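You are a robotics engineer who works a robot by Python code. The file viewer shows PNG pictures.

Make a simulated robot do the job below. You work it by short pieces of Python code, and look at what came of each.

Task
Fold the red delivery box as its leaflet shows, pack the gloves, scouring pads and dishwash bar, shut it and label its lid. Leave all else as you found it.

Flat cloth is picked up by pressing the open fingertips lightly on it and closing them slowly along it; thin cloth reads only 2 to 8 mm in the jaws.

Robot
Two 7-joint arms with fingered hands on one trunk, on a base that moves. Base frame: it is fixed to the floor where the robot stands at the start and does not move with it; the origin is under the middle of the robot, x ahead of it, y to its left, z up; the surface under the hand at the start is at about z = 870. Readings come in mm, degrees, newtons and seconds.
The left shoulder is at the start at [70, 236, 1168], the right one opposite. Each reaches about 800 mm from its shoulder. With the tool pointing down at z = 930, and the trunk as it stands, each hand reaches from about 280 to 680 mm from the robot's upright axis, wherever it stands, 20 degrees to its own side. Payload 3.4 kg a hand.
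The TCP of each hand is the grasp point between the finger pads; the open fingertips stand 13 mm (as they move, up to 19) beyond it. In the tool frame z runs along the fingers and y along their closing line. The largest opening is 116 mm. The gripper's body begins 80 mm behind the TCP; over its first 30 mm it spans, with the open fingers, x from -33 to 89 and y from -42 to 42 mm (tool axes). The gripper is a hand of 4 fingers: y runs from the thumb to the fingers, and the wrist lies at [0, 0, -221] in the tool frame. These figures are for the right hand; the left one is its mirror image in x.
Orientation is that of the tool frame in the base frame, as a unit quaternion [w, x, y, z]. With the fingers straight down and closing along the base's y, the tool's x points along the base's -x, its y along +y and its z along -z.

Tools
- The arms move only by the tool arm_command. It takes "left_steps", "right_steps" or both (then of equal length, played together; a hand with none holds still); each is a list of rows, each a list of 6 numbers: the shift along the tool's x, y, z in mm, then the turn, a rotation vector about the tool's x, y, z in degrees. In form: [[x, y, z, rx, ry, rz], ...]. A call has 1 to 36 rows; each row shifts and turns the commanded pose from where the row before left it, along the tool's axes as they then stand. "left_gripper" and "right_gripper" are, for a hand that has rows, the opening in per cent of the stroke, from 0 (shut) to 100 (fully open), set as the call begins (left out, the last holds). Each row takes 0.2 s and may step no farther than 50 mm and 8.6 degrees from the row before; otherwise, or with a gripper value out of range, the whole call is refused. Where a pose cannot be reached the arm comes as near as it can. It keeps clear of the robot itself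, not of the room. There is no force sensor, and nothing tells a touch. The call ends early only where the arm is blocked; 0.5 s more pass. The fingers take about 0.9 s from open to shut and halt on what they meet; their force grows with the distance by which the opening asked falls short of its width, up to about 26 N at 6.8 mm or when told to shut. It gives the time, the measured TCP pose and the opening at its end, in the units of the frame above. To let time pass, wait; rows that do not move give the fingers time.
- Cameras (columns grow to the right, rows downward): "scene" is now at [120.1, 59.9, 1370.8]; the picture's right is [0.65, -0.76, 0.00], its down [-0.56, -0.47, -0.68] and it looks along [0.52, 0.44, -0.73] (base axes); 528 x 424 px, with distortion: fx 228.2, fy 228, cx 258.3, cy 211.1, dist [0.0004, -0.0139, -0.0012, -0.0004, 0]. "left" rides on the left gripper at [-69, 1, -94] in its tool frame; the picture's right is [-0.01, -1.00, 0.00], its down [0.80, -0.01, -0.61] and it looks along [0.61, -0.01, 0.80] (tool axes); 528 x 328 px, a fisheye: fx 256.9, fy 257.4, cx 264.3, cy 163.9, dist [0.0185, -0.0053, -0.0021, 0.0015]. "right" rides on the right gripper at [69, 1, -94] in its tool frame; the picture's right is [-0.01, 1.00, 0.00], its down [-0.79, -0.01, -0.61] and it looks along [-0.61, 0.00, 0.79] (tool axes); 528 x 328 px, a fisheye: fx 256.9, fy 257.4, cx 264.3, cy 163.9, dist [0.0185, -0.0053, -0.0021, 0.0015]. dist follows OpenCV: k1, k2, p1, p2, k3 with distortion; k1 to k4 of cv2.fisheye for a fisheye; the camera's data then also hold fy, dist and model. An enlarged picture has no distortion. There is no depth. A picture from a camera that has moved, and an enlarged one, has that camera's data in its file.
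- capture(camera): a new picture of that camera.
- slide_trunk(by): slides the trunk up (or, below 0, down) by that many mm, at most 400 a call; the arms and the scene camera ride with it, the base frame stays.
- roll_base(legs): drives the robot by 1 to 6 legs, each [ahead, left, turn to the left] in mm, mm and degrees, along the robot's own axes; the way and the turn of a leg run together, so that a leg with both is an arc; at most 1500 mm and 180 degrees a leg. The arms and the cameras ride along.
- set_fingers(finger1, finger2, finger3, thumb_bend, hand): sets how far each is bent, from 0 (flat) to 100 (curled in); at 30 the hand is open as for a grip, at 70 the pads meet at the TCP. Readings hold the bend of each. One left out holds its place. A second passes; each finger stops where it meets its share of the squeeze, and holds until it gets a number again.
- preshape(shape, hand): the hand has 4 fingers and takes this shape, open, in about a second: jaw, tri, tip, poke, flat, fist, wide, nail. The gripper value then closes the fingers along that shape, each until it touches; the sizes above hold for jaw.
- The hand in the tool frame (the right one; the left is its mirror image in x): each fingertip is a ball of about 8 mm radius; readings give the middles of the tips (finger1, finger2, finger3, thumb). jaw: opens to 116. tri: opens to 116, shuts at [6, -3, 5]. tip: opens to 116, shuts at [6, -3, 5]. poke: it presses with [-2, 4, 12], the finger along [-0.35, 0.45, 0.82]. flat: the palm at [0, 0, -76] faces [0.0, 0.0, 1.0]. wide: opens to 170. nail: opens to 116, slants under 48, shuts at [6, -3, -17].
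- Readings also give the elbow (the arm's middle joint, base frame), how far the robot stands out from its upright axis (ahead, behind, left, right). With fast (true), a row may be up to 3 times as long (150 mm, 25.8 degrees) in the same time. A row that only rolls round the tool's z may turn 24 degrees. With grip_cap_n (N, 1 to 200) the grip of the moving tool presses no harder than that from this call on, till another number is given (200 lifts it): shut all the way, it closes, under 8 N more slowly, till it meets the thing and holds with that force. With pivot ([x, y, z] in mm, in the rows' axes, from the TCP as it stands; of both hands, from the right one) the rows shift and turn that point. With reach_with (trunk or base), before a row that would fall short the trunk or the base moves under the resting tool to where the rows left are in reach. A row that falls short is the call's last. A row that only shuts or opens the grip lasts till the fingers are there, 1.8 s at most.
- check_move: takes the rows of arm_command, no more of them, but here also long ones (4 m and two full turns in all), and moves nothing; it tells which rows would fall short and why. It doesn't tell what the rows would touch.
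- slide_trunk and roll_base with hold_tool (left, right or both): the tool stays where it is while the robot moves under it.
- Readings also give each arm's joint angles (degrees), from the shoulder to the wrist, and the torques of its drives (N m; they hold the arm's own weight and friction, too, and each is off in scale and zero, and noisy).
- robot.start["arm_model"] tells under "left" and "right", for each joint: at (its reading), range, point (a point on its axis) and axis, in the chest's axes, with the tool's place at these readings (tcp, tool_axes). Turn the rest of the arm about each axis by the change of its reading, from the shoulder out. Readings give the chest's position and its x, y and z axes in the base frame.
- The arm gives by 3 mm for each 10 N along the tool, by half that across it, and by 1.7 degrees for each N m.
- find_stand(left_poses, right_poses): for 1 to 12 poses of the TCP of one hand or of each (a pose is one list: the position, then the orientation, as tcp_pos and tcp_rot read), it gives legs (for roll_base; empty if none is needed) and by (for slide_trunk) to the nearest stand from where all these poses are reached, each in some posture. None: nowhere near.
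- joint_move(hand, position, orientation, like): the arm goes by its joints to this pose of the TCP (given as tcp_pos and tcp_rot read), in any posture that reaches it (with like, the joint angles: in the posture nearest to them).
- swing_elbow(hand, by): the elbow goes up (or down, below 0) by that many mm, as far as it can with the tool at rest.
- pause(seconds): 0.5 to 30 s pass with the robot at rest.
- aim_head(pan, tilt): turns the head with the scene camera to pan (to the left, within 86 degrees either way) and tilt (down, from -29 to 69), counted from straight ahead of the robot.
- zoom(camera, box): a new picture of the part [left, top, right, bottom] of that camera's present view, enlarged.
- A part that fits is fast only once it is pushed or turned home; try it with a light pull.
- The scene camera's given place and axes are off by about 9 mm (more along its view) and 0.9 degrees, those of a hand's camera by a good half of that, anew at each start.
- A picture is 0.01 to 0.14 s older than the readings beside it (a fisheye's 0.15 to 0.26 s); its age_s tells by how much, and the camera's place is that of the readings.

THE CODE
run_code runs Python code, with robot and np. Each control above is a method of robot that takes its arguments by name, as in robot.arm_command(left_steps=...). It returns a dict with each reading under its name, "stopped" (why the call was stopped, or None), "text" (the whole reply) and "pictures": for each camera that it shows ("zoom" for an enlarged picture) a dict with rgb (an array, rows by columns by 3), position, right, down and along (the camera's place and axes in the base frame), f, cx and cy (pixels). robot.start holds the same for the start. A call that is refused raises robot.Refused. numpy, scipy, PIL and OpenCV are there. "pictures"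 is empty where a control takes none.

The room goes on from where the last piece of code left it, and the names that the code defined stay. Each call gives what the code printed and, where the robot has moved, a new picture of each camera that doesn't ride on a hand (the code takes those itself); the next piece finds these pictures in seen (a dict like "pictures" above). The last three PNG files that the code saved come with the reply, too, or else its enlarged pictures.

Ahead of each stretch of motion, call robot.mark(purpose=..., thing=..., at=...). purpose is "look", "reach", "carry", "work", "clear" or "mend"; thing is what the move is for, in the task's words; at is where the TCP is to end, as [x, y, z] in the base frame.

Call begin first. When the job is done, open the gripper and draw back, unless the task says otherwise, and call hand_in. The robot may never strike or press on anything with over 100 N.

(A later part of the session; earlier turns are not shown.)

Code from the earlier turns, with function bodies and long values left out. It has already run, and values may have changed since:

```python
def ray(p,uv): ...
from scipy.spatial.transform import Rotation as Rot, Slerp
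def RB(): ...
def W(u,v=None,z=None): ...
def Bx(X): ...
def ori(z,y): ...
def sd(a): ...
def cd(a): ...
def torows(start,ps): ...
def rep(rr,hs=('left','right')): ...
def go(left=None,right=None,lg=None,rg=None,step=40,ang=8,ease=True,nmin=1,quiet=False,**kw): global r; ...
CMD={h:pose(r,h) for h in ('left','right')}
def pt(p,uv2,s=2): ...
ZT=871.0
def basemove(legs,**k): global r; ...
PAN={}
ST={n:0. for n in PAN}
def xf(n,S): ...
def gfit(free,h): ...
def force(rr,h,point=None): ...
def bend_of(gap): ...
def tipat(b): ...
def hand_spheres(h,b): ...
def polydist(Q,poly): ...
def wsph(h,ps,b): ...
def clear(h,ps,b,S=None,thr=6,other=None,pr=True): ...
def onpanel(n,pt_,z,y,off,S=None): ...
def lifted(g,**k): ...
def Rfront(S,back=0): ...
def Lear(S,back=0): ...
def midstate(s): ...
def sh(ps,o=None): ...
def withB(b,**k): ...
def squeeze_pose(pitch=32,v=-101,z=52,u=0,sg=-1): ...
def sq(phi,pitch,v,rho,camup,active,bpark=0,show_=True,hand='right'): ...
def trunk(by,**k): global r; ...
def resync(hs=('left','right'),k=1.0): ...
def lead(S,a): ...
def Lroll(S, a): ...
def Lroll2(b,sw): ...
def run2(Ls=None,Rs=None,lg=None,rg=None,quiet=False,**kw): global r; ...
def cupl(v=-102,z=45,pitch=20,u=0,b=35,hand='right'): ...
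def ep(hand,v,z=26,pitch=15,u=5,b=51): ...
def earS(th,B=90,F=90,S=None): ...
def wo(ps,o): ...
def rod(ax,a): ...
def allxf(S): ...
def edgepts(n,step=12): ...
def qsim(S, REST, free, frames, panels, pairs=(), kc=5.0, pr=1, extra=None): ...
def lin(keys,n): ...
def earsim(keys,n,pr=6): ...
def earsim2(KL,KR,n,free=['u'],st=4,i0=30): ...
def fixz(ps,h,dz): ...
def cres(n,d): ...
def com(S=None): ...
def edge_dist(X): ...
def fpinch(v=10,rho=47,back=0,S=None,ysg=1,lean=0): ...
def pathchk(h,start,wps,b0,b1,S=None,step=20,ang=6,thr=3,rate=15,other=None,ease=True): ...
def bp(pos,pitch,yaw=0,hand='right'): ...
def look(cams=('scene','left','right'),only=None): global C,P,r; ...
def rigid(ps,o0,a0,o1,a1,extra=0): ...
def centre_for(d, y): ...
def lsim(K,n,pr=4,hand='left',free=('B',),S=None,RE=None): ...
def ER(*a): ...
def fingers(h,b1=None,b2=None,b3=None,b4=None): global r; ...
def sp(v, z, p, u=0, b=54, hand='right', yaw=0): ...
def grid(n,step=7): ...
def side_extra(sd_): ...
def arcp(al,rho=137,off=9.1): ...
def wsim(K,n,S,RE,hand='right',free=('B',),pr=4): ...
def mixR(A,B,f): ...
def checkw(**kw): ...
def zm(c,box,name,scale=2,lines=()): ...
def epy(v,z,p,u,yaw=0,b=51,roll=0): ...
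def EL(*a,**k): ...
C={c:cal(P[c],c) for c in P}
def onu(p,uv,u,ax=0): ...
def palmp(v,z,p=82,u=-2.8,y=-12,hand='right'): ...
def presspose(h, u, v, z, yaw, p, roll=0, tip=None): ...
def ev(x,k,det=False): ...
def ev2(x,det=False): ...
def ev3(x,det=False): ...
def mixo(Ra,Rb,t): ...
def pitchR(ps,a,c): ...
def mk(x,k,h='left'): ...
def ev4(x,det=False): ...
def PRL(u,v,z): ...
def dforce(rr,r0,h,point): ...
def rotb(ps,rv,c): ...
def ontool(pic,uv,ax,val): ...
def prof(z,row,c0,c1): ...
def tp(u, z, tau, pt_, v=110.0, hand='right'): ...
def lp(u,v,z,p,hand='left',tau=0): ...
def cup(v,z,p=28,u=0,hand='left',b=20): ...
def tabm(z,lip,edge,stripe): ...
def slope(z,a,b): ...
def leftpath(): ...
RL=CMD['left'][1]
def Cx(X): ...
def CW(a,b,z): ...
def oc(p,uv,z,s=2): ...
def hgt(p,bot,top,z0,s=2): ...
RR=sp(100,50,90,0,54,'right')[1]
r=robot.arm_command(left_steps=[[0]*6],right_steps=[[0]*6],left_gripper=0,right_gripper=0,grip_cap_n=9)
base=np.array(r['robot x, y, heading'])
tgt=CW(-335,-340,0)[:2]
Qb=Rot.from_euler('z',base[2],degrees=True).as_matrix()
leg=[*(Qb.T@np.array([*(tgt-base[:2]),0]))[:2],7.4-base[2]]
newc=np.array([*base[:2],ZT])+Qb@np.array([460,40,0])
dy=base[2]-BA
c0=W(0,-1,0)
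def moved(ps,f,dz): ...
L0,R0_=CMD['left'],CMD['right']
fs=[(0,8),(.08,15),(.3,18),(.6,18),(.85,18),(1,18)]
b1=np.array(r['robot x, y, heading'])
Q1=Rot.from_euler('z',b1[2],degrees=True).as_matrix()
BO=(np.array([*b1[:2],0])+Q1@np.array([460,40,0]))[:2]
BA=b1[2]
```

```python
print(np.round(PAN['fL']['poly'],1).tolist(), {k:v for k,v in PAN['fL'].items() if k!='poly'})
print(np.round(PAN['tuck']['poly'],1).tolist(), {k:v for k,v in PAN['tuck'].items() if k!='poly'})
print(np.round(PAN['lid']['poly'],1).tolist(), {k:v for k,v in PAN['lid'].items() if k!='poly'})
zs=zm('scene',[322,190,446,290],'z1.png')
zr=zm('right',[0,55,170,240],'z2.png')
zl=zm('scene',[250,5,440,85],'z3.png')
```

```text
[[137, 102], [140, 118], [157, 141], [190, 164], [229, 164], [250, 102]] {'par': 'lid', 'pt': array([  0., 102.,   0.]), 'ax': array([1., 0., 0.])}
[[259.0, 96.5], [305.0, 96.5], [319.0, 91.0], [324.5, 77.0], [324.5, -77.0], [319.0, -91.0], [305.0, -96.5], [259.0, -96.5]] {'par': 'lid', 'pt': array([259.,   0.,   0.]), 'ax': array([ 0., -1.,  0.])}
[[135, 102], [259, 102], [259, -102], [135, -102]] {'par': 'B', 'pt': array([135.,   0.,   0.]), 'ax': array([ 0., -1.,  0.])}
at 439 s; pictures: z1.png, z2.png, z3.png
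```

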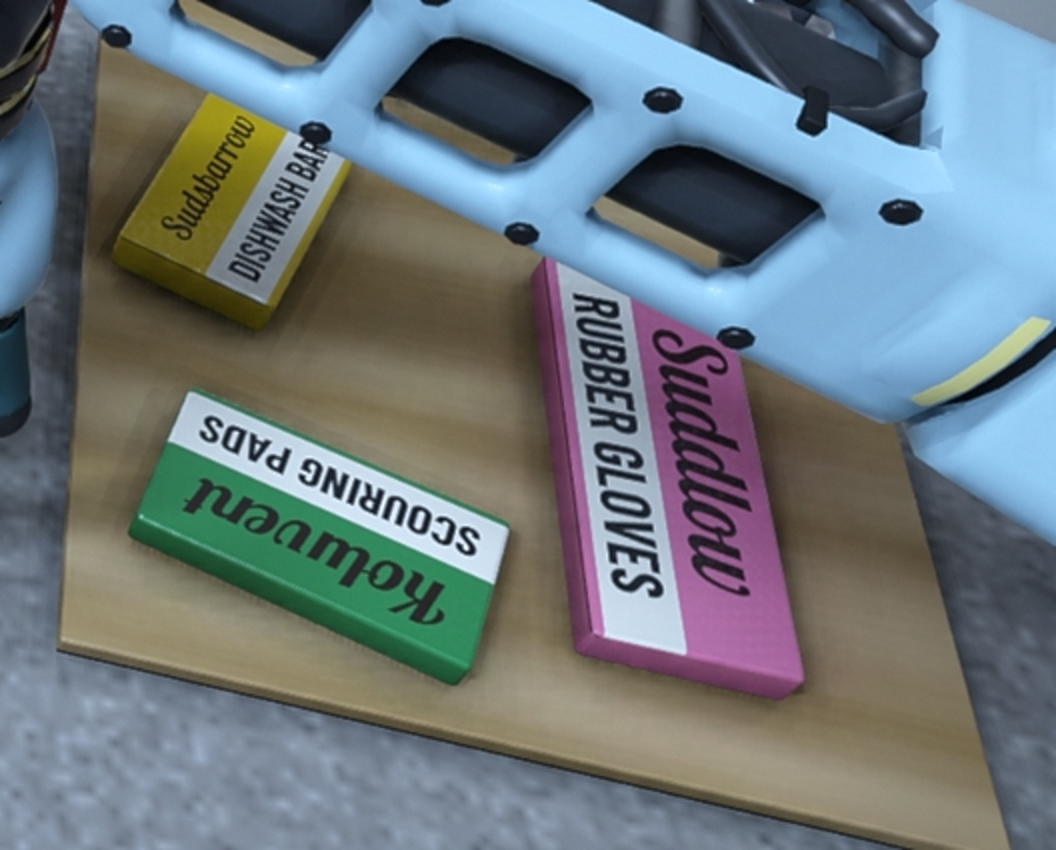

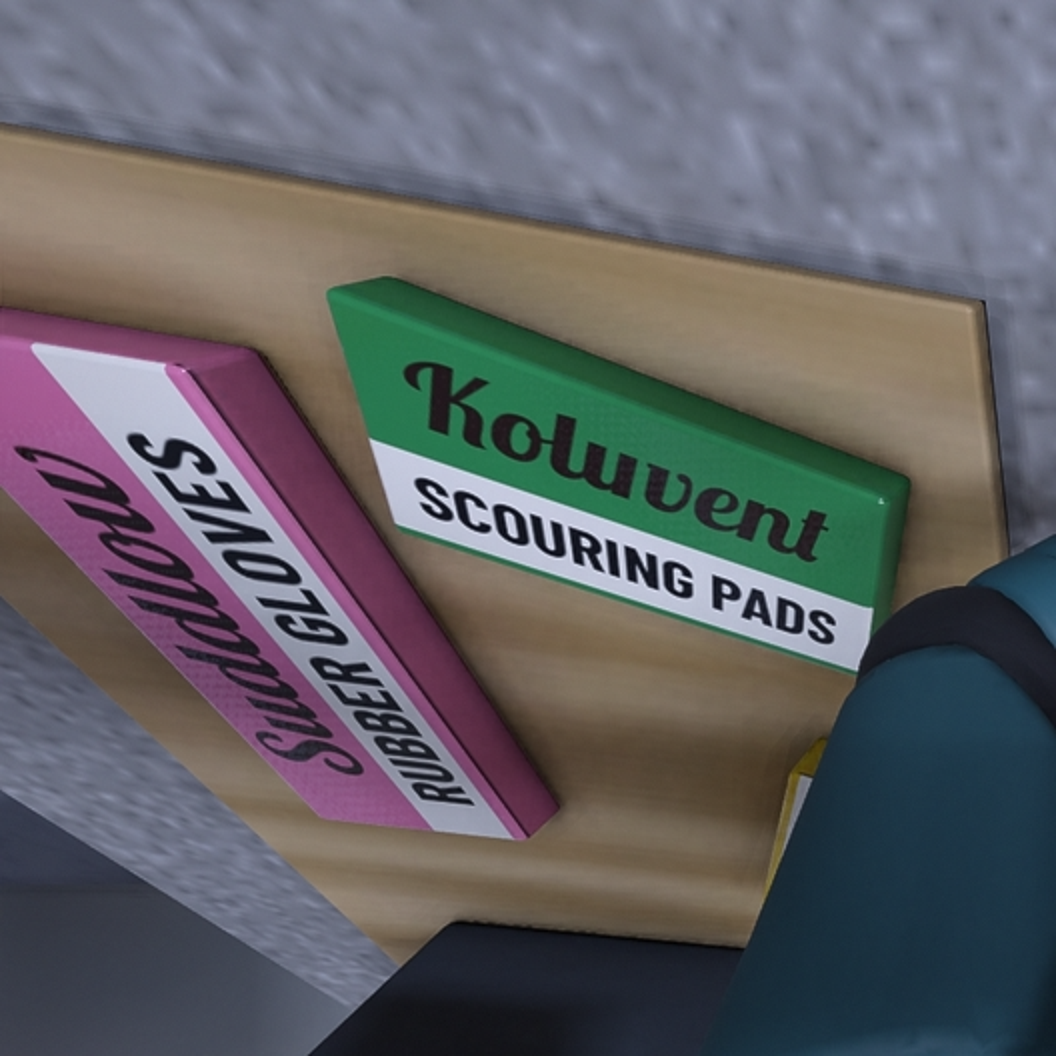

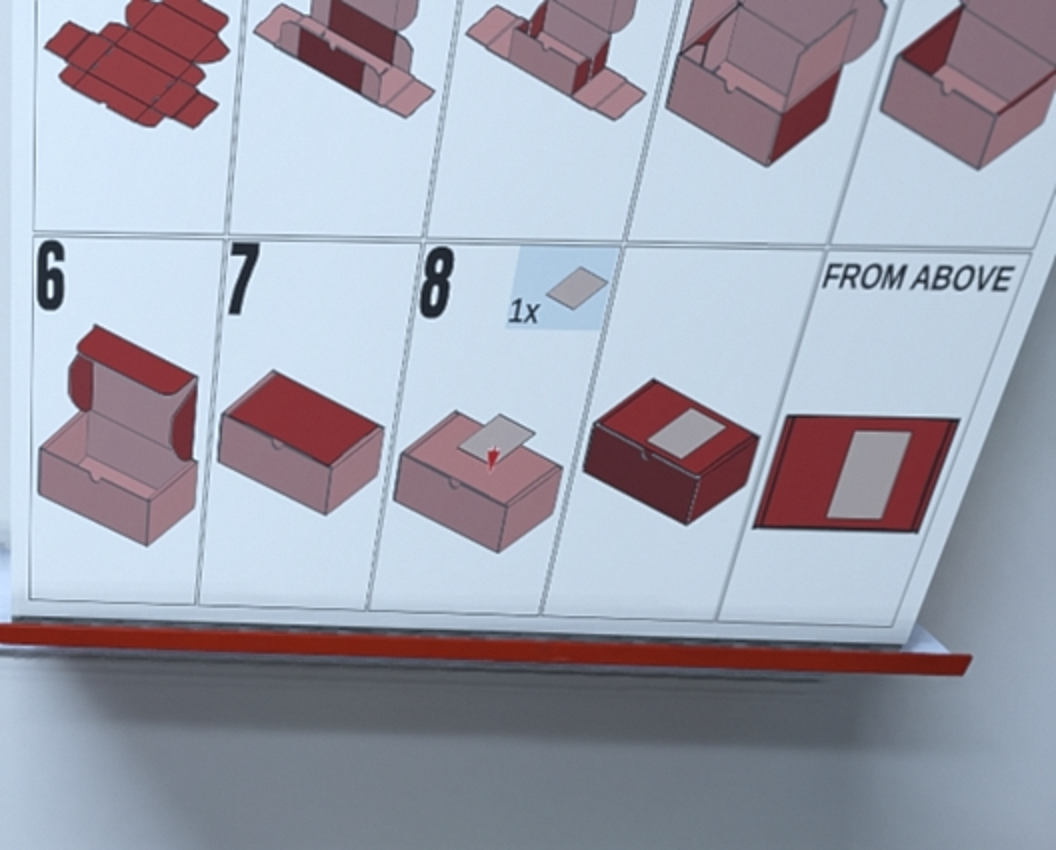

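```python
def t2(p,a,q,b):
    o1,d1,o2,d2=p['position'],ray(p,pt(None,a)),q['position'],ray(q,pt(None,b))
    A=np.stack([d1,-d2],1); s=np.linalg.lstsq(A,o2-o1,rcond=None)[0]; X1,X2=o1+d1*s[0],o2+d2*s[1]
    return Bx((X1+X2)/2).round(1),round(float(np.linalg.norm(X1-X2)),1)
print('board FL top',t2(zs,(60,640),zr,(976,304)))
print('pads top FL',t2(zs,(138,517),zr,(881,501)),'FR',t2(zs,(469,668),zr,(330,295)),'BR',t2(zs,(509,524),zr,(397,528)))
print('pads bot FL',t2(zs,(130,535),zr,(908,480)),'FR',t2(zs,(455,684),zr,(388,277)))
print('gloves top FL',t2(zs,(590,634),zr,(180,366)),'BL',t2(zs,(545,259),zr,(523,838)))
print('gloves bot FL',t2(zs,(577,650),zr,(255,348)),'BL',t2(zs,(531,277),zr,(559,808)))
for n,z,Q in (('pads',19,[(138,517),(191,390),(510,524),(469,668)]),('gloves',19,[(590,634),(545,259),(803,682)]),('bar',20,[(121,234),(208,96),(348,161),(271,308)])):
    print(n,[onu(zs,q,z,2).round(1).tolist() for q in Q])
print('bar h',hgt(zs,(113,259),(121,234),6),hgt(zs,(259,330),(271,308),6),'pads h',hgt(zs,(455,684),(469,668),6),'gloves',hgt(zs,(783,697),(803,682),6))
```

```text
board FL top (array([ -25.9, -188.7,    3.4]), 0.0)
pads top FL (array([  10.4, -213.3,   20.1]), 2.8) FR (array([ -32.9, -301.6,   20.5]), 3.1) BR (array([  16.4, -325.4,   21.6]), 2.8)
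pads bot FL (array([  12.6, -215.1,    5.4]), 2.2) FR (array([ -33.4, -301.3,   10.1]), 1.9)
gloves top FL (array([ -20.6, -337.9,   23.6]), 3.1) BL (array([ 121.9, -363.8,   24.7]), 4.2)
gloves bot FL (array([ -19.6, -340.1,   10.3]), 1.5) BL (array([ 124.4, -365.6,   11.3]), 3.5)
pads [[9.5, -213.0, 19.0], [58.9, -237.2, 19.0], [16.4, -326.6, 19.0], [-33.7, -301.4, 19.0]]
gloves [[-19.7, -339.8, 19.0], [124.2, -367.6, 19.0], [-30.3, -396.7, 19.0]]
bar [[122.4, -223.7, 20.0], [191.8, -265.2, 20.0], [163.4, -309.6, 20.0], [94.1, -269.2, 20.0]]
bar h 19.4 18.4 pads h 16.3 gloves 16.4
at 439 s; pictures: none, as the robot has not moved
```

```python
print(r['left_shape'],r['right_shape'])
print({h:[j['range'] for j in robot.start['arm_model'][h]['joints']] if 'joints' in robot.start['arm_model'][h] else list(robot.start['arm_model'][h].keys()) for h in ('left','right')})
def flapgrip(h,f,th,p=32,s=73,d=41,back=0,lead=0,camup=False,S=None):
    # pose of a hand pinching the lid flap; f flap fold, th lid angle from B's plane
    sg=1 if h=='left' else -1; n='fL' if h=='left' else 'fR'
    S=dict(ST if S is None else S); S['lid']=th; S[n]=f
    Rp,tp_=xf(n,S); P=Rp@np.array([135+s,sg*(102+d),0])+tp_
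    S[n]=f+lead; Rp,_=xf(n,S)
    z=Rp@np.array([-sd(p),-sg*cd(p),0]); dn=Rp@np.array([-cd(p),sg*sd(p),0])
    cam=-dn if camup else dn; x=cam*(-sg); R=RB()@np.stack([x,np.cross(z,x),z],1)
    return (W(P)-R@np.array([0,0,5+back]),R)
for cu in (False,True):
  for h in ('left','right'):
    seq=[flapgrip(h,0,0,back=50,camup=cu)]+[flapgrip(h,f,0,camup=cu) for f in (0,30,60,90)]+[flapgrip(h,90,t,lead=5,camup=cu) for t in (0,17,34)]
    o=robot.check_move(**{h+'_steps':torows(CMD[h],[wo(CMD[h],[0,0,60])]+seq)}); print(cu,h,o['text'][:500])
print(Bx(seq[-1][0]),Bx(seq[-1][0]-221*seq[-1][1][:,2]))
```

```text
wide wide
{'left': ['at', 'range', 'point', 'axis', 'slides', 'tcp', 'tool_axes'], 'right': ['at', 'range', 'point', 'axis', 'slides', 'tcp', 'tool_axes']}
False left every row is in reach
left fingertips at the last pose, as now bent (base frame): [[405.0, 235.0, 968.0], [406.0, 238.0, 1006.0], [400.0, 257.0, 1005.0], [401.0, 255.0, 967.0]]
False right every row is in reach
right fingertips at the last pose, as now bent (base frame): [[433.0, 56.0, 965.0], [435.0, 55.0, 1003.0], [436.0, 34.0, 1002.0], [435.0, 36.0, 966.0]]
True left every row is in reach
left fingertips at the last pose, as now bent (base frame): [[401.0, 260.0, 1005.0], [400.0, 257.0, 967.0], [404.0, 238.0, 968.0], [405.0, 240.0, 1006.0]]
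True right every row is in reach
right fingertips at the last pose, as now bent (base frame): [[436.0, 33.0, 1002.0], [435.0, 34.0, 964.0], [433.0, 55.0, 965.0], [435.0, 53.0, 1002.0]]
[  -8.96755592 -101.63043869  115.92703128] [-229.21529282  -85.29582885  123.99641228]
at 439 s; pictures: scene
```

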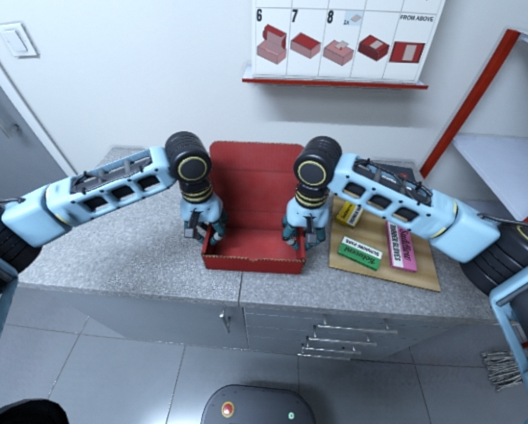

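```python
go(left=[wo(CMD['left'],[0,0,-19.5])],right=[wo(CMD['right'],[0,0,-18.5])],step=8)
def down(u,v,z,yaw): return (W(u,v,z),Rot.from_euler('z',yaw,degrees=True).as_matrix()@ori([0,0,-1],[0,1,0]))
Lpre=flapgrip('left',0,0,back=55)
Lw=[(W(2,110,85),CMD['left'][1]),(W(0,118,118),CMD['left'][1]),(W(0,165,150),Rot.from_matrix([CMD['left'][1],Lpre[1]]).mean([.65,.35]).as_matrix()),(W(35,205,170),Rot.from_matrix([CMD['left'][1],Lpre[1]]).mean([.25,.75]).as_matrix()),Lpre]
Rw=[(W(0,-108,85),CMD['right'][1]),(W(0,-115,118),CMD['right'][1]),down(0,-170,125,20),down(8,-240,100,52),down(13,-270,72,64)]
pathchk('left',CMD['left'],Lw,[66]*4,[55]*4); pathchk('right',CMD['right'],Rw,[66]*4,[55]*4)
print(Bx(Lpre[0]))
for h,w in (('left',Lw),('right',Rw)): print(robot.check_move(**{h+'_steps':torows(CMD[h],w)})['text'][:200])
```

```text
t 440.6 rows 3
left tcp [ -2.8 112.2  58.4] err [-5.8  2.7 -0.1] [ 0.1 -0.5  0.8] w 2.6 bend [68.0, 68.0, 69.0, 70.0] 
   tips [[-21.0, 99.4, 53.1], [17.0, 101.7, 53.1], [16.1, 121.4, 53.8], [-21.7, 121.0, 53.6]] 
   q [68.9, 42.2, -73.0, 105.7, 75.1, -96.1, -28.9] tau [8.46, -1.03, 6.54, 3.14, 0.29, 0.44, 0.08]
right tcp [  -1.3 -110.    56.9] err [-1.3 -0.7 -3.6] [-0.9  0.7  0.6] w 6.9 bend [68.0, 68.0, 69.0, 68.0] 
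   tips [[-20.8, -98.8, 52.8], [17.7, -98.6, 53.1], [18.1, -119.7, 52.6], [-19.8, -119.3, 53.7]] 
   q [69.6, 26.2, -73.7, 96.5, 72.6, -99.7, -24.1] tau [11.98, -0.01, 7.91, 1.99, 0.16, 0.77, 0.25]
left 25 rows {}
right 17 rows {}
[ 75.33260665 193.88288577 177.56449174]
every row is in reach
left fingertips at the last pose, as now bent (base frame): [[454.0, 353.0, 1031.0], [460.0, 334.0, 1063.0], [480.0, 338.0, 1062.0], [475.0, 356.0, 1030.0]]
every row is in reach
right fingertips at the last pose, as now bent (base frame): [[458.0, -135.0, 939.0], [470.0, -99.0, 938.0], [490.0, -105.0, 938.0], [477.0, -140.0, 939.0]]
at 441 s; pictures: scene
```

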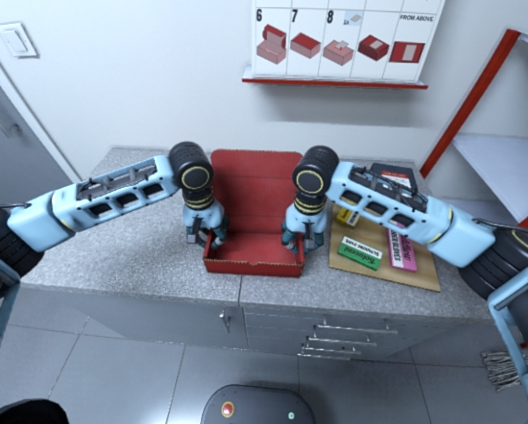

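```python
robot.mark(purpose='clear',thing='red delivery box',at=W(0,-115,118).tolist())
r=robot.arm_command(left_steps=[[0]*6],right_steps=[[0]*6],left_gripper=15,right_gripper=15,grip_cap_n=200)
robot.mark(purpose='reach',thing='scouring pads',at=W(13,-270,22).tolist())
go(left=Lw,right=Rw,lg=24,rg=47,step=40,ang=8)
look(only=['base','F','oL','oR','B','lid','tuck','fL','fR'])
```

```text
t 445.8 rows 18
left tcp [ 66.7 196.5 175.7] err [-8.6  2.6 -1.9] [ 0.2 -0.1  0.8] w 39.6 bend [56.0, 56.0, 56.0, 56.0] 
   tips [[37.5, 202.2, 158.6], [39.4, 182.0, 190.6], [97.0, 182.1, 186.8], [92.9, 202.9, 154.6]] 
   q [59.8, 55.4, -48.8, 73.3, 126.3, -87.9, -163.0] tau [8.96, 4.64, 5.73, 2.72, 0.49, 0.14, 0.05]
right tcp [  14.5 -270.3   72. ] err [ 1.5 -0.3  0. ] [-1.1  0.6  0.3] w 79.0 bend [43.0, 43.0, 43.0, 43.0] 
   tips [[-36.7, -266.8, 67.2], [-19.6, -231.7, 66.9], [66.2, -274.2, 66.5], [50.0, -307.2, 67.6]] 
   q [72.0, 52.3, -73.2, 103.0, 79.5, -95.8, -105.6] tau [10.94, 1.98, 7.79, 0.5, -0.11, 0.02, 0.1]
at 446 s; pictures: scene, scene.png, left.png, right.png
```

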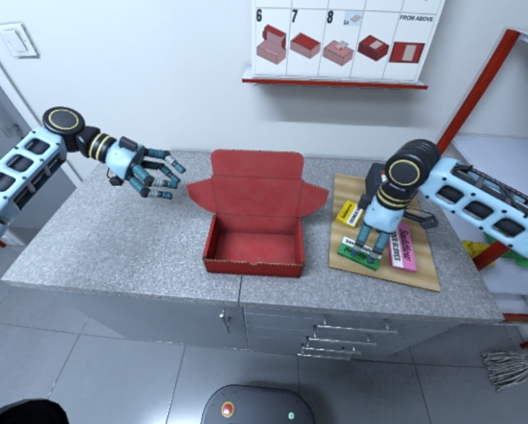

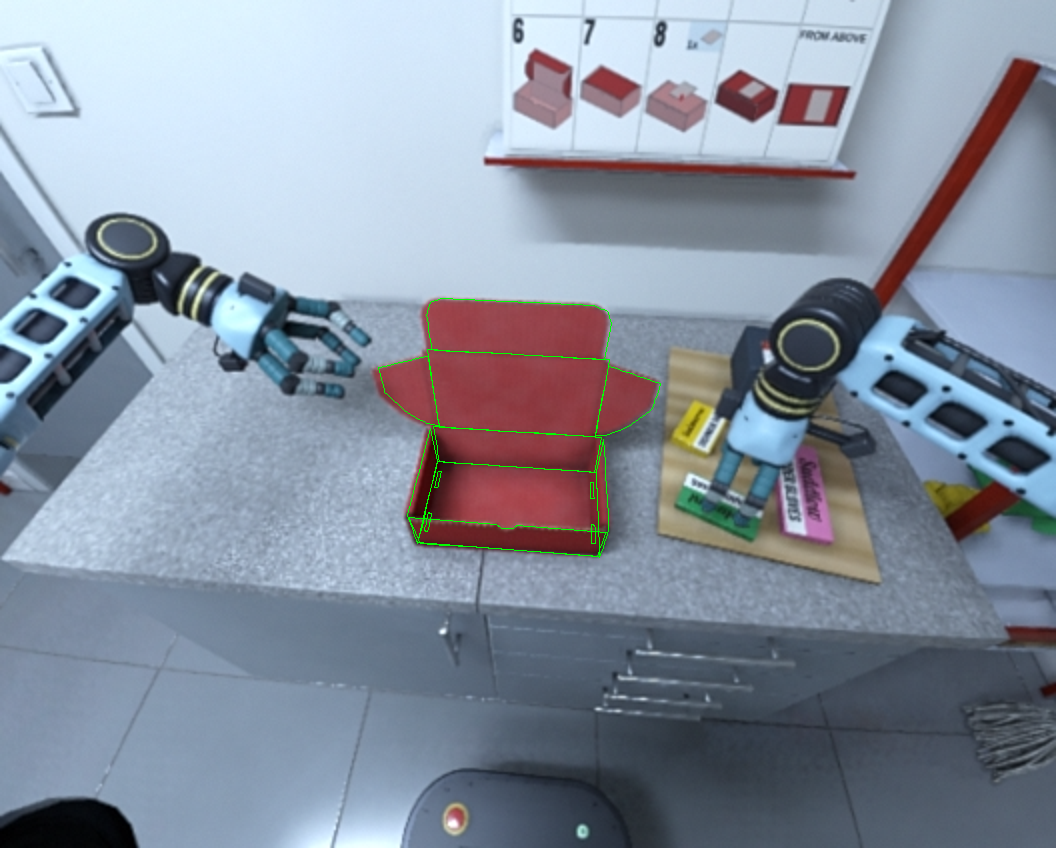

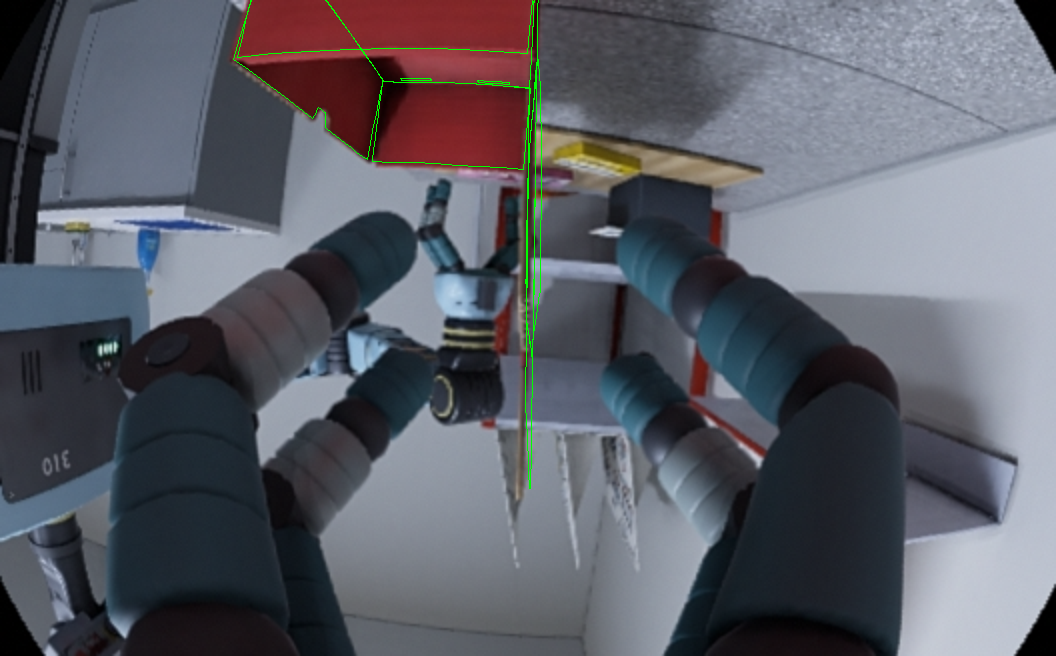

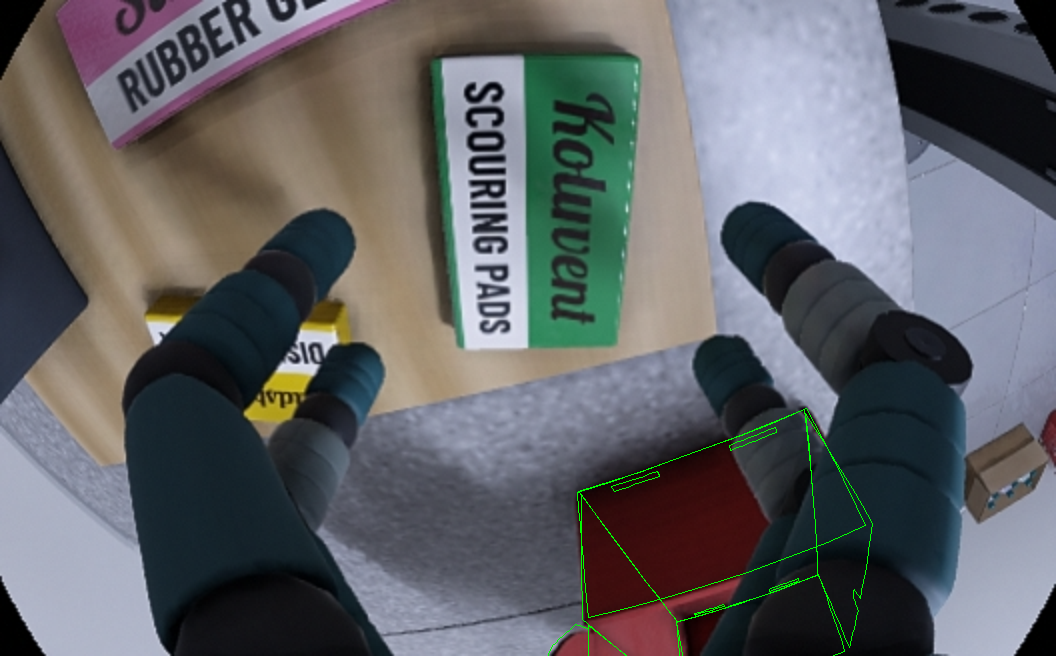

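```python
pr=C['right']
Q=[(433,58),(640,57),(617,346),(461,349)]
for z in (19,21,23):
    X=np.array([onu(pr,q,z,2) for q in Q]); print(z,X[:,:2].round(1).tolist(),X.mean(0).round(1),np.linalg.norm(X[0]-X[1]).round(1),np.linalg.norm(X[1]-X[2]).round(1))
print('tri with earlier right view',t2(pr,(640,57),zr,(330,295)),t2(pr,(617,346),zr,(881,501)),t2(pr,(435,58),zr,(397,528)))
print('board edge',onu(pr,(716,340),5,2),onu(pr,(667,0),5,2))
```

```text
19 [[16.3, -326.2], [-35.5, -301.0], [8.2, -210.4], [59.7, -235.0]] [  12.2 -268.1   19. ] 57.6 100.6
21 [[15.9, -326.2], [-35.2, -301.3], [7.9, -211.9], [58.7, -236.3]] [  11.8 -268.9   21. ] 56.8 99.2
23 [[15.5, -326.2], [-34.9, -301.7], [7.7, -213.5], [57.8, -237.5]] [  11.5 -269.7   23. ] 56.0 97.9
tri with earlier right view (array([ -33.4, -301.2,   22.6]), 3.1) (array([   9.1, -212.5,   22.6]), 2.8) (array([  16.4, -325.6,   22.3]), 2.4)
board edge [ -28.45851245 -182.90369349    5.        ] [ -52.68441634 -312.00463614    5.        ]
at 446 s; pictures: none, as the robot has not moved
```

```python
go(right=[down(11,-269,23,64)],step=18,rg=42)
r=robot.arm_command(right_steps=[[0]*6],right_gripper=0,grip_cap_n=12); rep(r,['right'])
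look(('right',),only=())
```

```text
t 447.0 rows 3
right tcp [  11.4 -269.7   23.6] err [ 0.4 -0.7  0.6] [-1.1  0.6  0.3] w 70.0 bend [46.0, 46.0, 46.0, 46.0] 
   tips [[-34.8, -268.4, 19.7], [-19.0, -233.5, 17.9], [57.6, -272.0, 18.5], [42.3, -304.2, 20.2]] 
   q [68.8, 52.1, -77.6, 101.8, 76.1, -89.4, -105.7] tau [11.34, 2.95, 7.57, 1.17, -0.15, 0.11, 0.18]
right tcp [  11.3 -269.8   23.4] err [ 0.3 -0.8  0.4] [-1.1  0.6  0.3] w 51.4 bend [51.0, 52.0, 52.0, 53.0] 
   tips [[-29.0, -271.9, 19.7], [-11.3, -238.3, 18.8], [50.0, -266.9, 17.7], [32.4, -301.2, 20.0]] 
   q [68.8, 52.1, -77.6, 101.8, 76.1, -89.4, -105.7] tau [11.17, 2.44, 7.81, 0.87, -0.1, 0.03, 0.12]
at 449 s; pictures: scene, right.png
```

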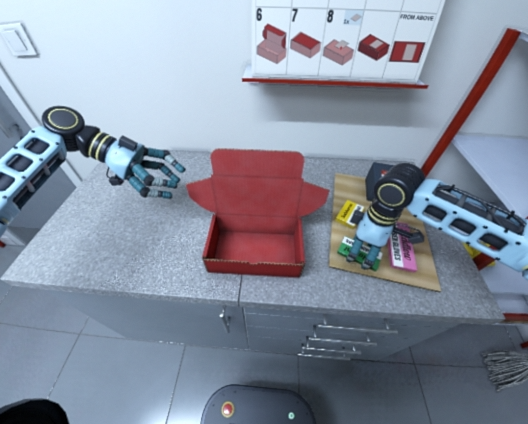

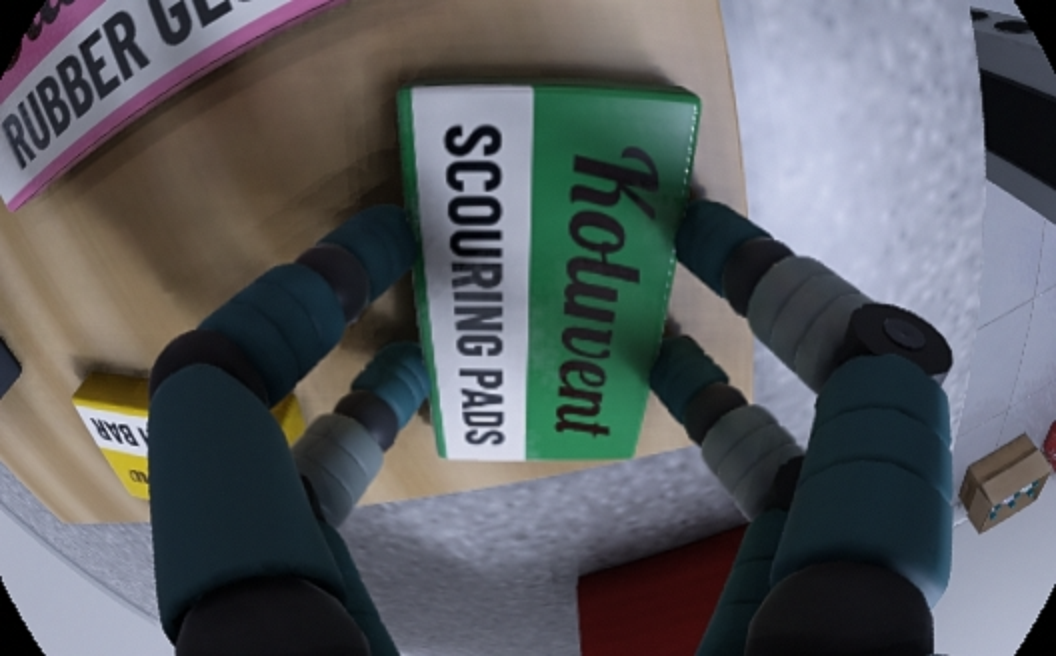

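```python
robot.mark(purpose='carry',thing='scouring pads',at=W(4,0,21).tolist())
go(right=[down(11,-269,50,64)],step=12)
look(('right',),only=())
```

```text
t 449.7 rows 3
right tcp [  11.4 -270.1   50.8] err [ 0.4 -1.1  0.8] [-1.   0.6  0.1] w 51.4 bend [51.0, 52.0, 52.0, 53.0] 
   tips [[-28.9, -272.1, 47.2], [-11.1, -238.6, 46.3], [50.0, -267.4, 45.0], [32.4, -301.5, 47.3]] 
   q [71.1, 52.6, -75.7, 103.1, 78.3, -92.7, -105.4] tau [11.59, 1.98, 7.95, 0.49, -0.02, -0.03, 0.12]
at 450 s; pictures: scene, right.png
```

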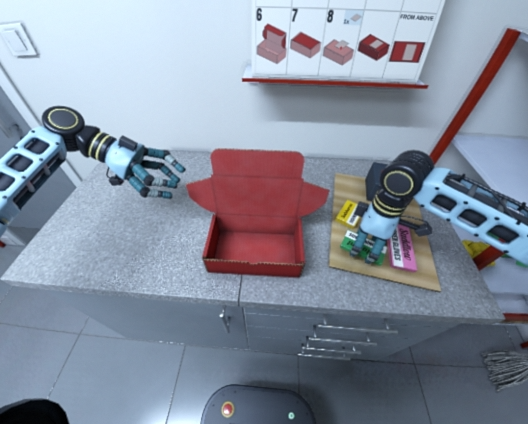

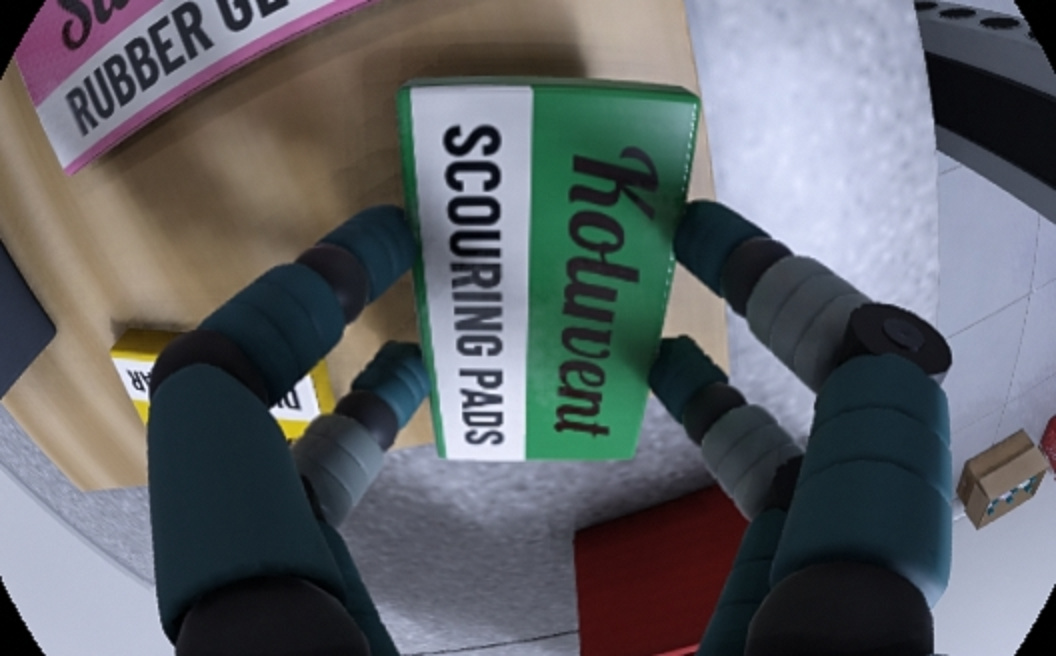

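```python
Rw=[down(8,-262,90,62),down(-5,-210,118,48),down(-12,-110,122,22),down(-5,-25,118,3),down(1,0,98,0)]
pathchk('right',CMD['right'],Rw,[52]*4,[52]*4)
go(right=Rw,step=40)
look(('scene','right'),only=['base','F','oL','oR','B'])
```

```text
right 20 rows {}
t 452.7 rows 12
right tcp [ 1.   0.3 91.9] err [-0.   0.3 -6.1] [-1.3  0.7  0.3] w 51.4 bend [51.0, 52.0, 52.0, 53.0] 
   tips [[-18.6, 35.5, 87.2], [19.3, 34.2, 86.7], [20.5, -33.4, 87.2], [-18.0, -32.5, 89.1]] 
   q [80.6, 5.8, -80.3, 79.6, 79.3, -98.2, -17.9] tau [13.68, 0.08, 7.71, 0.56, -0.1, 0.05, 0.09]
at 453 s; pictures: scene, scene.png, right.png
```

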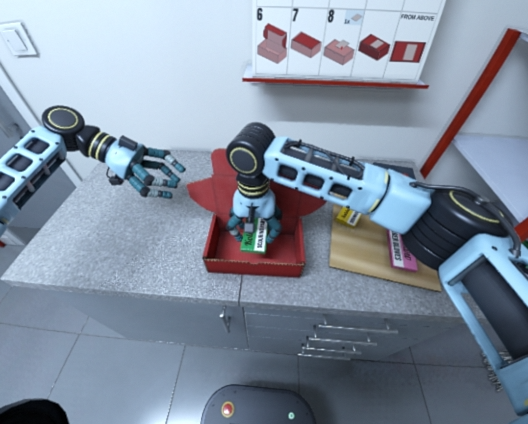

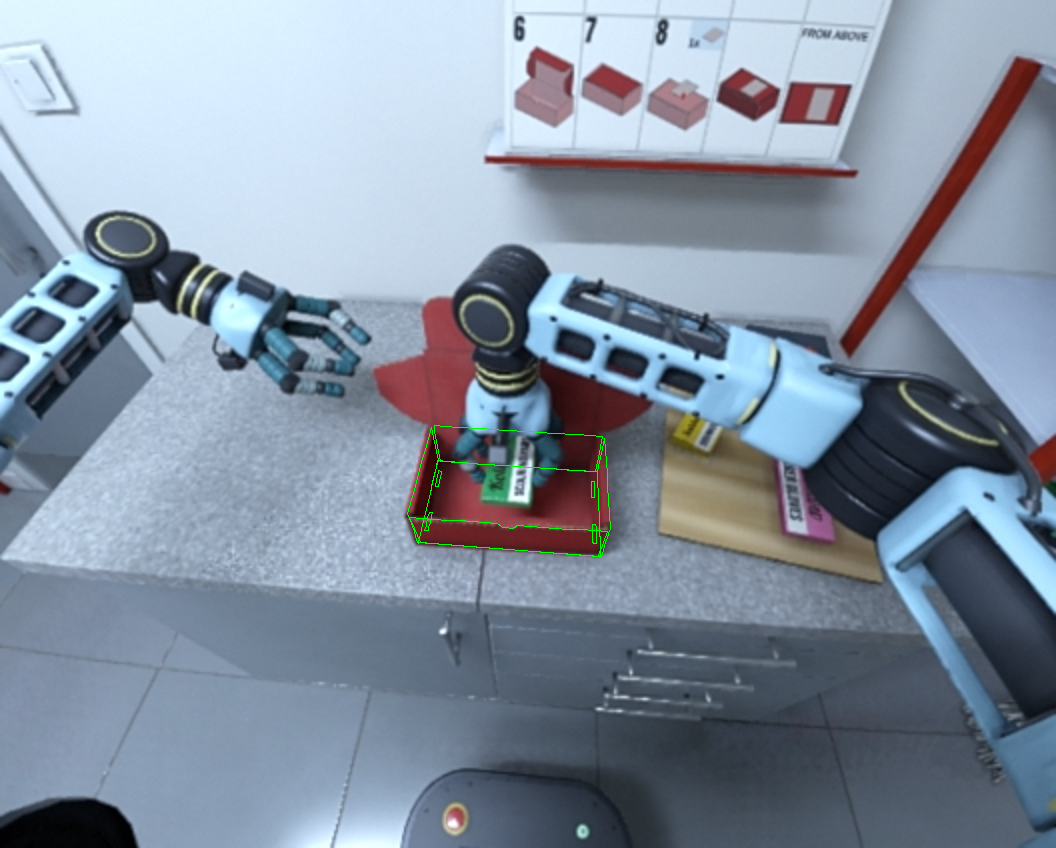

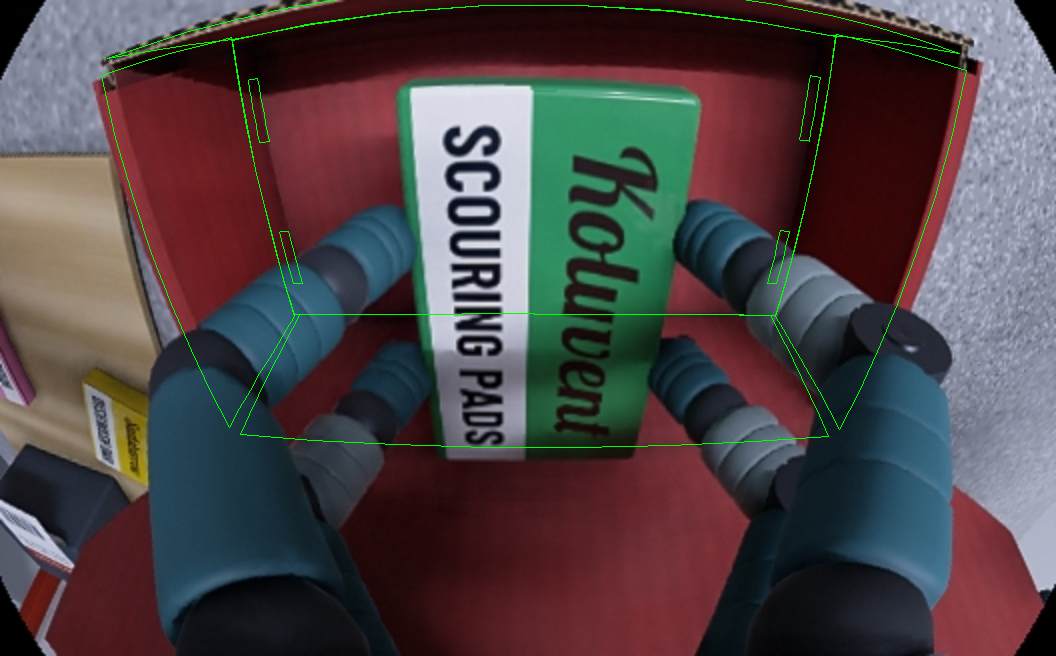

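```python
go(right=[down(3.5,0,26,0)],step=22)
look(('right',),only=())
```

```text
t 454.7 rows 4
right tcp [ 3.7 -0.2 21.8] err [ 0.2 -0.2 -4.2] [-1.2  0.7  0.4] w 51.4 bend [51.0, 52.0, 52.0, 53.0] 
   tips [[-15.9, 35.0, 17.2], [22.0, 33.8, 16.7], [23.3, -33.8, 17.0], [-15.2, -33.0, 18.9]] 
   q [74.1, 5.8, -84.5, 77.0, 73.8, -91.5, -19.9] tau [13.43, 0.34, 7.65, 1.41, -0.01, -0.01, 0.11]
at 455 s; pictures: scene, right.png
```

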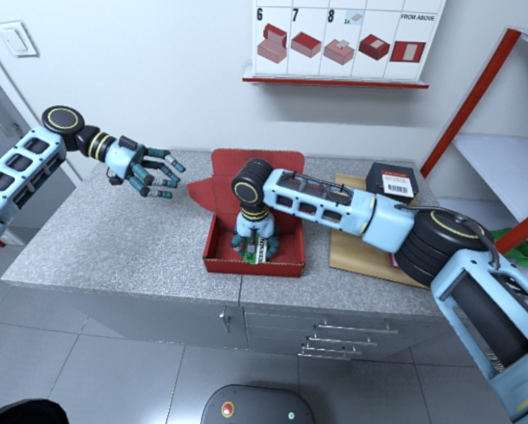

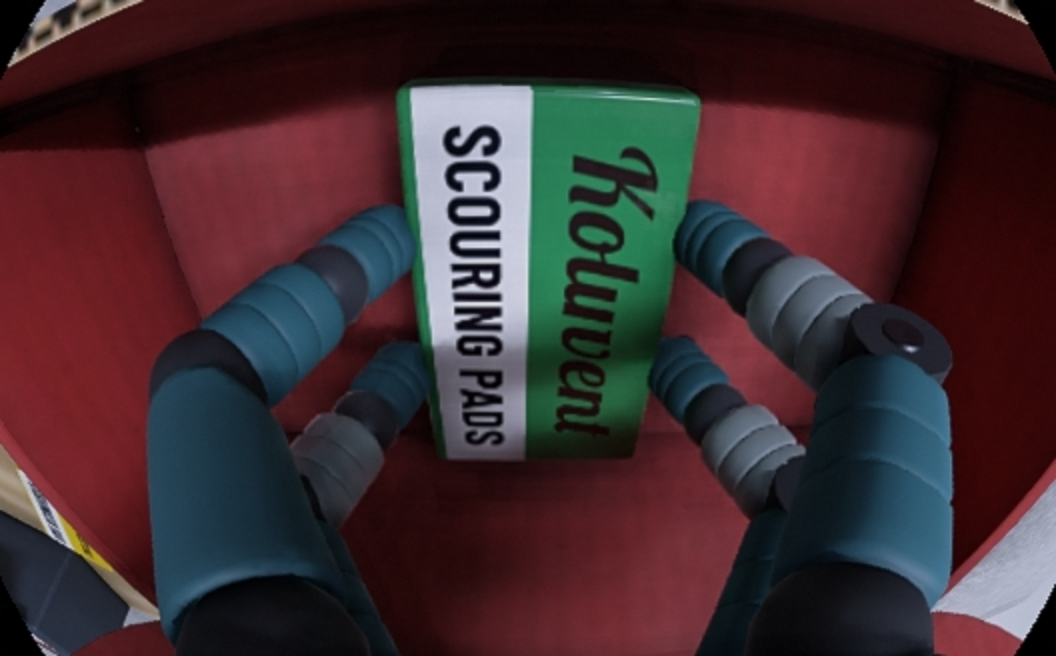

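```python
go(right=[down(3.5,0,24.5,0)],rg=40,grip_cap_n=200,nmin=2,quiet=True)
robot.mark(purpose='reach',thing='dishwash bar',at=W(143,-267,21).tolist())
Rw=[down(2,0,70,0),down(-2,-15,108,0),down(-5,-110,118,-5),down(15,-215,112,-15),down(70,-268,95,-24),down(143,-267,70,-31)]
pathchk('right',CMD['right'],Rw,[46]*4,[44]*4)
go(right=Rw,step=42,rg=45)
look(('scene','right'),only=())
```

```text
right 27 rows {}
t 459.4 rows 13
right tcp [ 144.9 -267.5   67.7] err [ 1.9 -0.5 -2.3] [-1.   0.5  0.3] w 75.5 bend [44.0, 44.0, 44.0, 44.0] 
   tips [[152.1, -218.0, 61.7], [185.0, -237.1, 61.9], [138.0, -316.1, 63.8], [105.2, -298.2, 65.1]] 
   q [79.5, 28.2, -76.3, 57.2, 76.7, -92.9, -31.6] tau [14.54, 1.76, 6.43, 0.99, -0.14, 0.13, 0.16]
at 459 s; pictures: scene, scene.png, right.png
```

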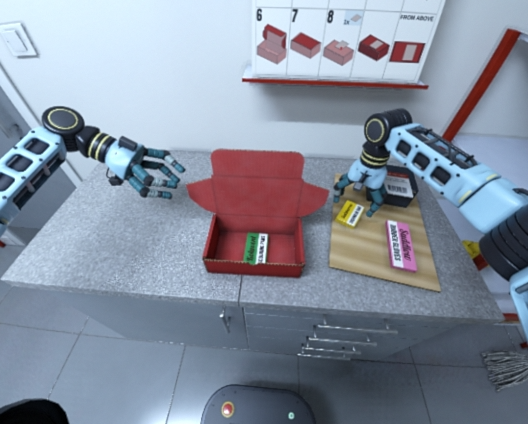

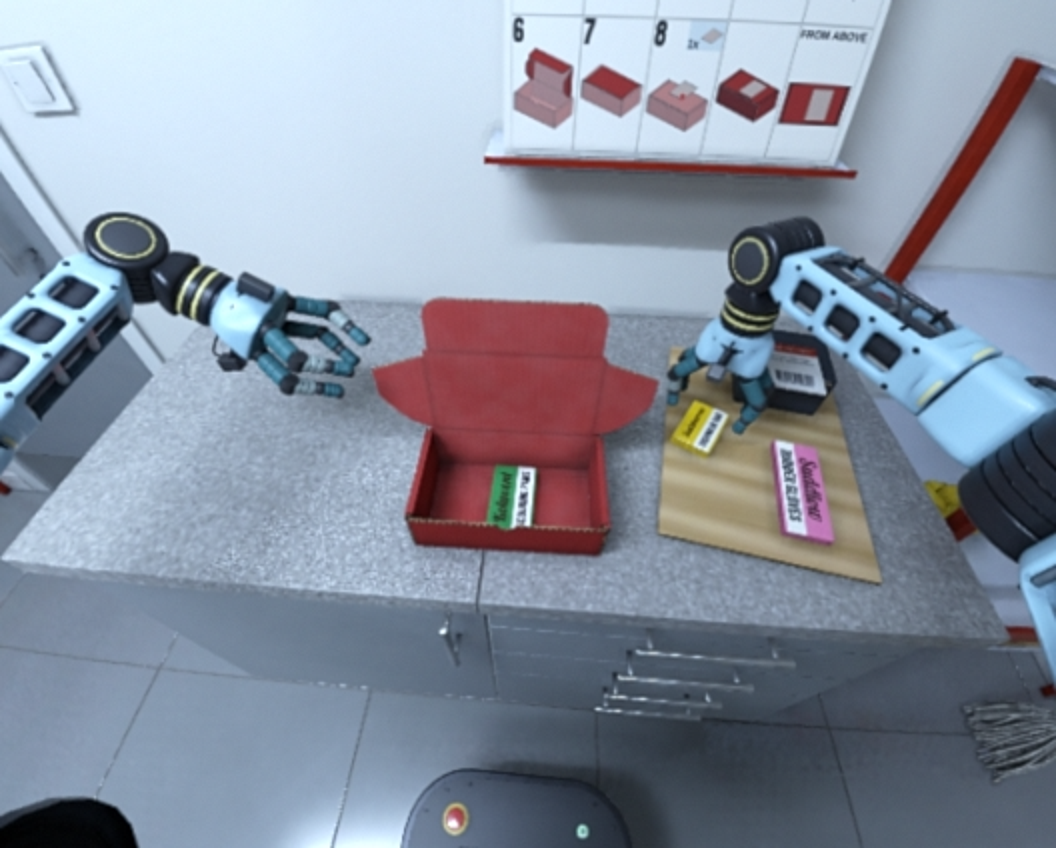

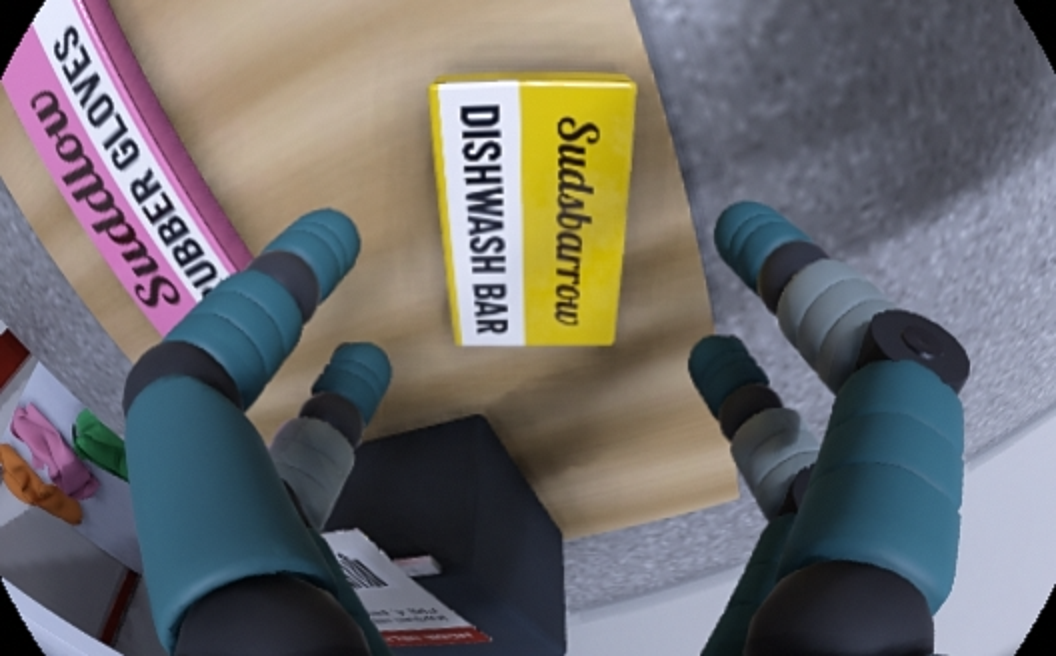

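```python
pr2=C['right']; Q=[(430,84),(637,83),(614,345),(456,345)]
for z in (19,21,23):
    X=np.array([onu(pr2,q,z,2) for q in Q]); print(z,X[:,:2].round(1).tolist(),X.mean(0).round(1),np.linalg.norm(X[0]-X[1]).round(1),np.linalg.norm(X[1]-X[2]).round(1))
print(t2(pr2,(634,84),zs,(121,234)),t2(pr2,(432,85),zs,(271,308)))
zs2=zm('scene',[360,155,428,215],'z1.png')
zr2=zm('right',[150,200,290,328],'z2.png')
```

```text
19 [[95.1, -268.3], [123.8, -220.5], [200.7, -266.4], [171.9, -314.2]] [ 147.9 -267.3   19. ] 55.7 89.6
21 [[95.0, -267.8], [123.3, -220.6], [199.2, -265.9], [170.7, -313.1]] [ 147.1 -266.8   21. ] 55.0 88.4
23 [[95.0, -267.3], [122.8, -220.8], [197.6, -265.4], [169.6, -311.9]] [ 146.2 -266.3   23. ] 54.2 87.1
(array([ 122.4, -222.4,   21.1]), 2.4) (array([  95.5, -269. ,   18.4]), 1.7)
at 459 s; pictures: z1.png, z2.png
```

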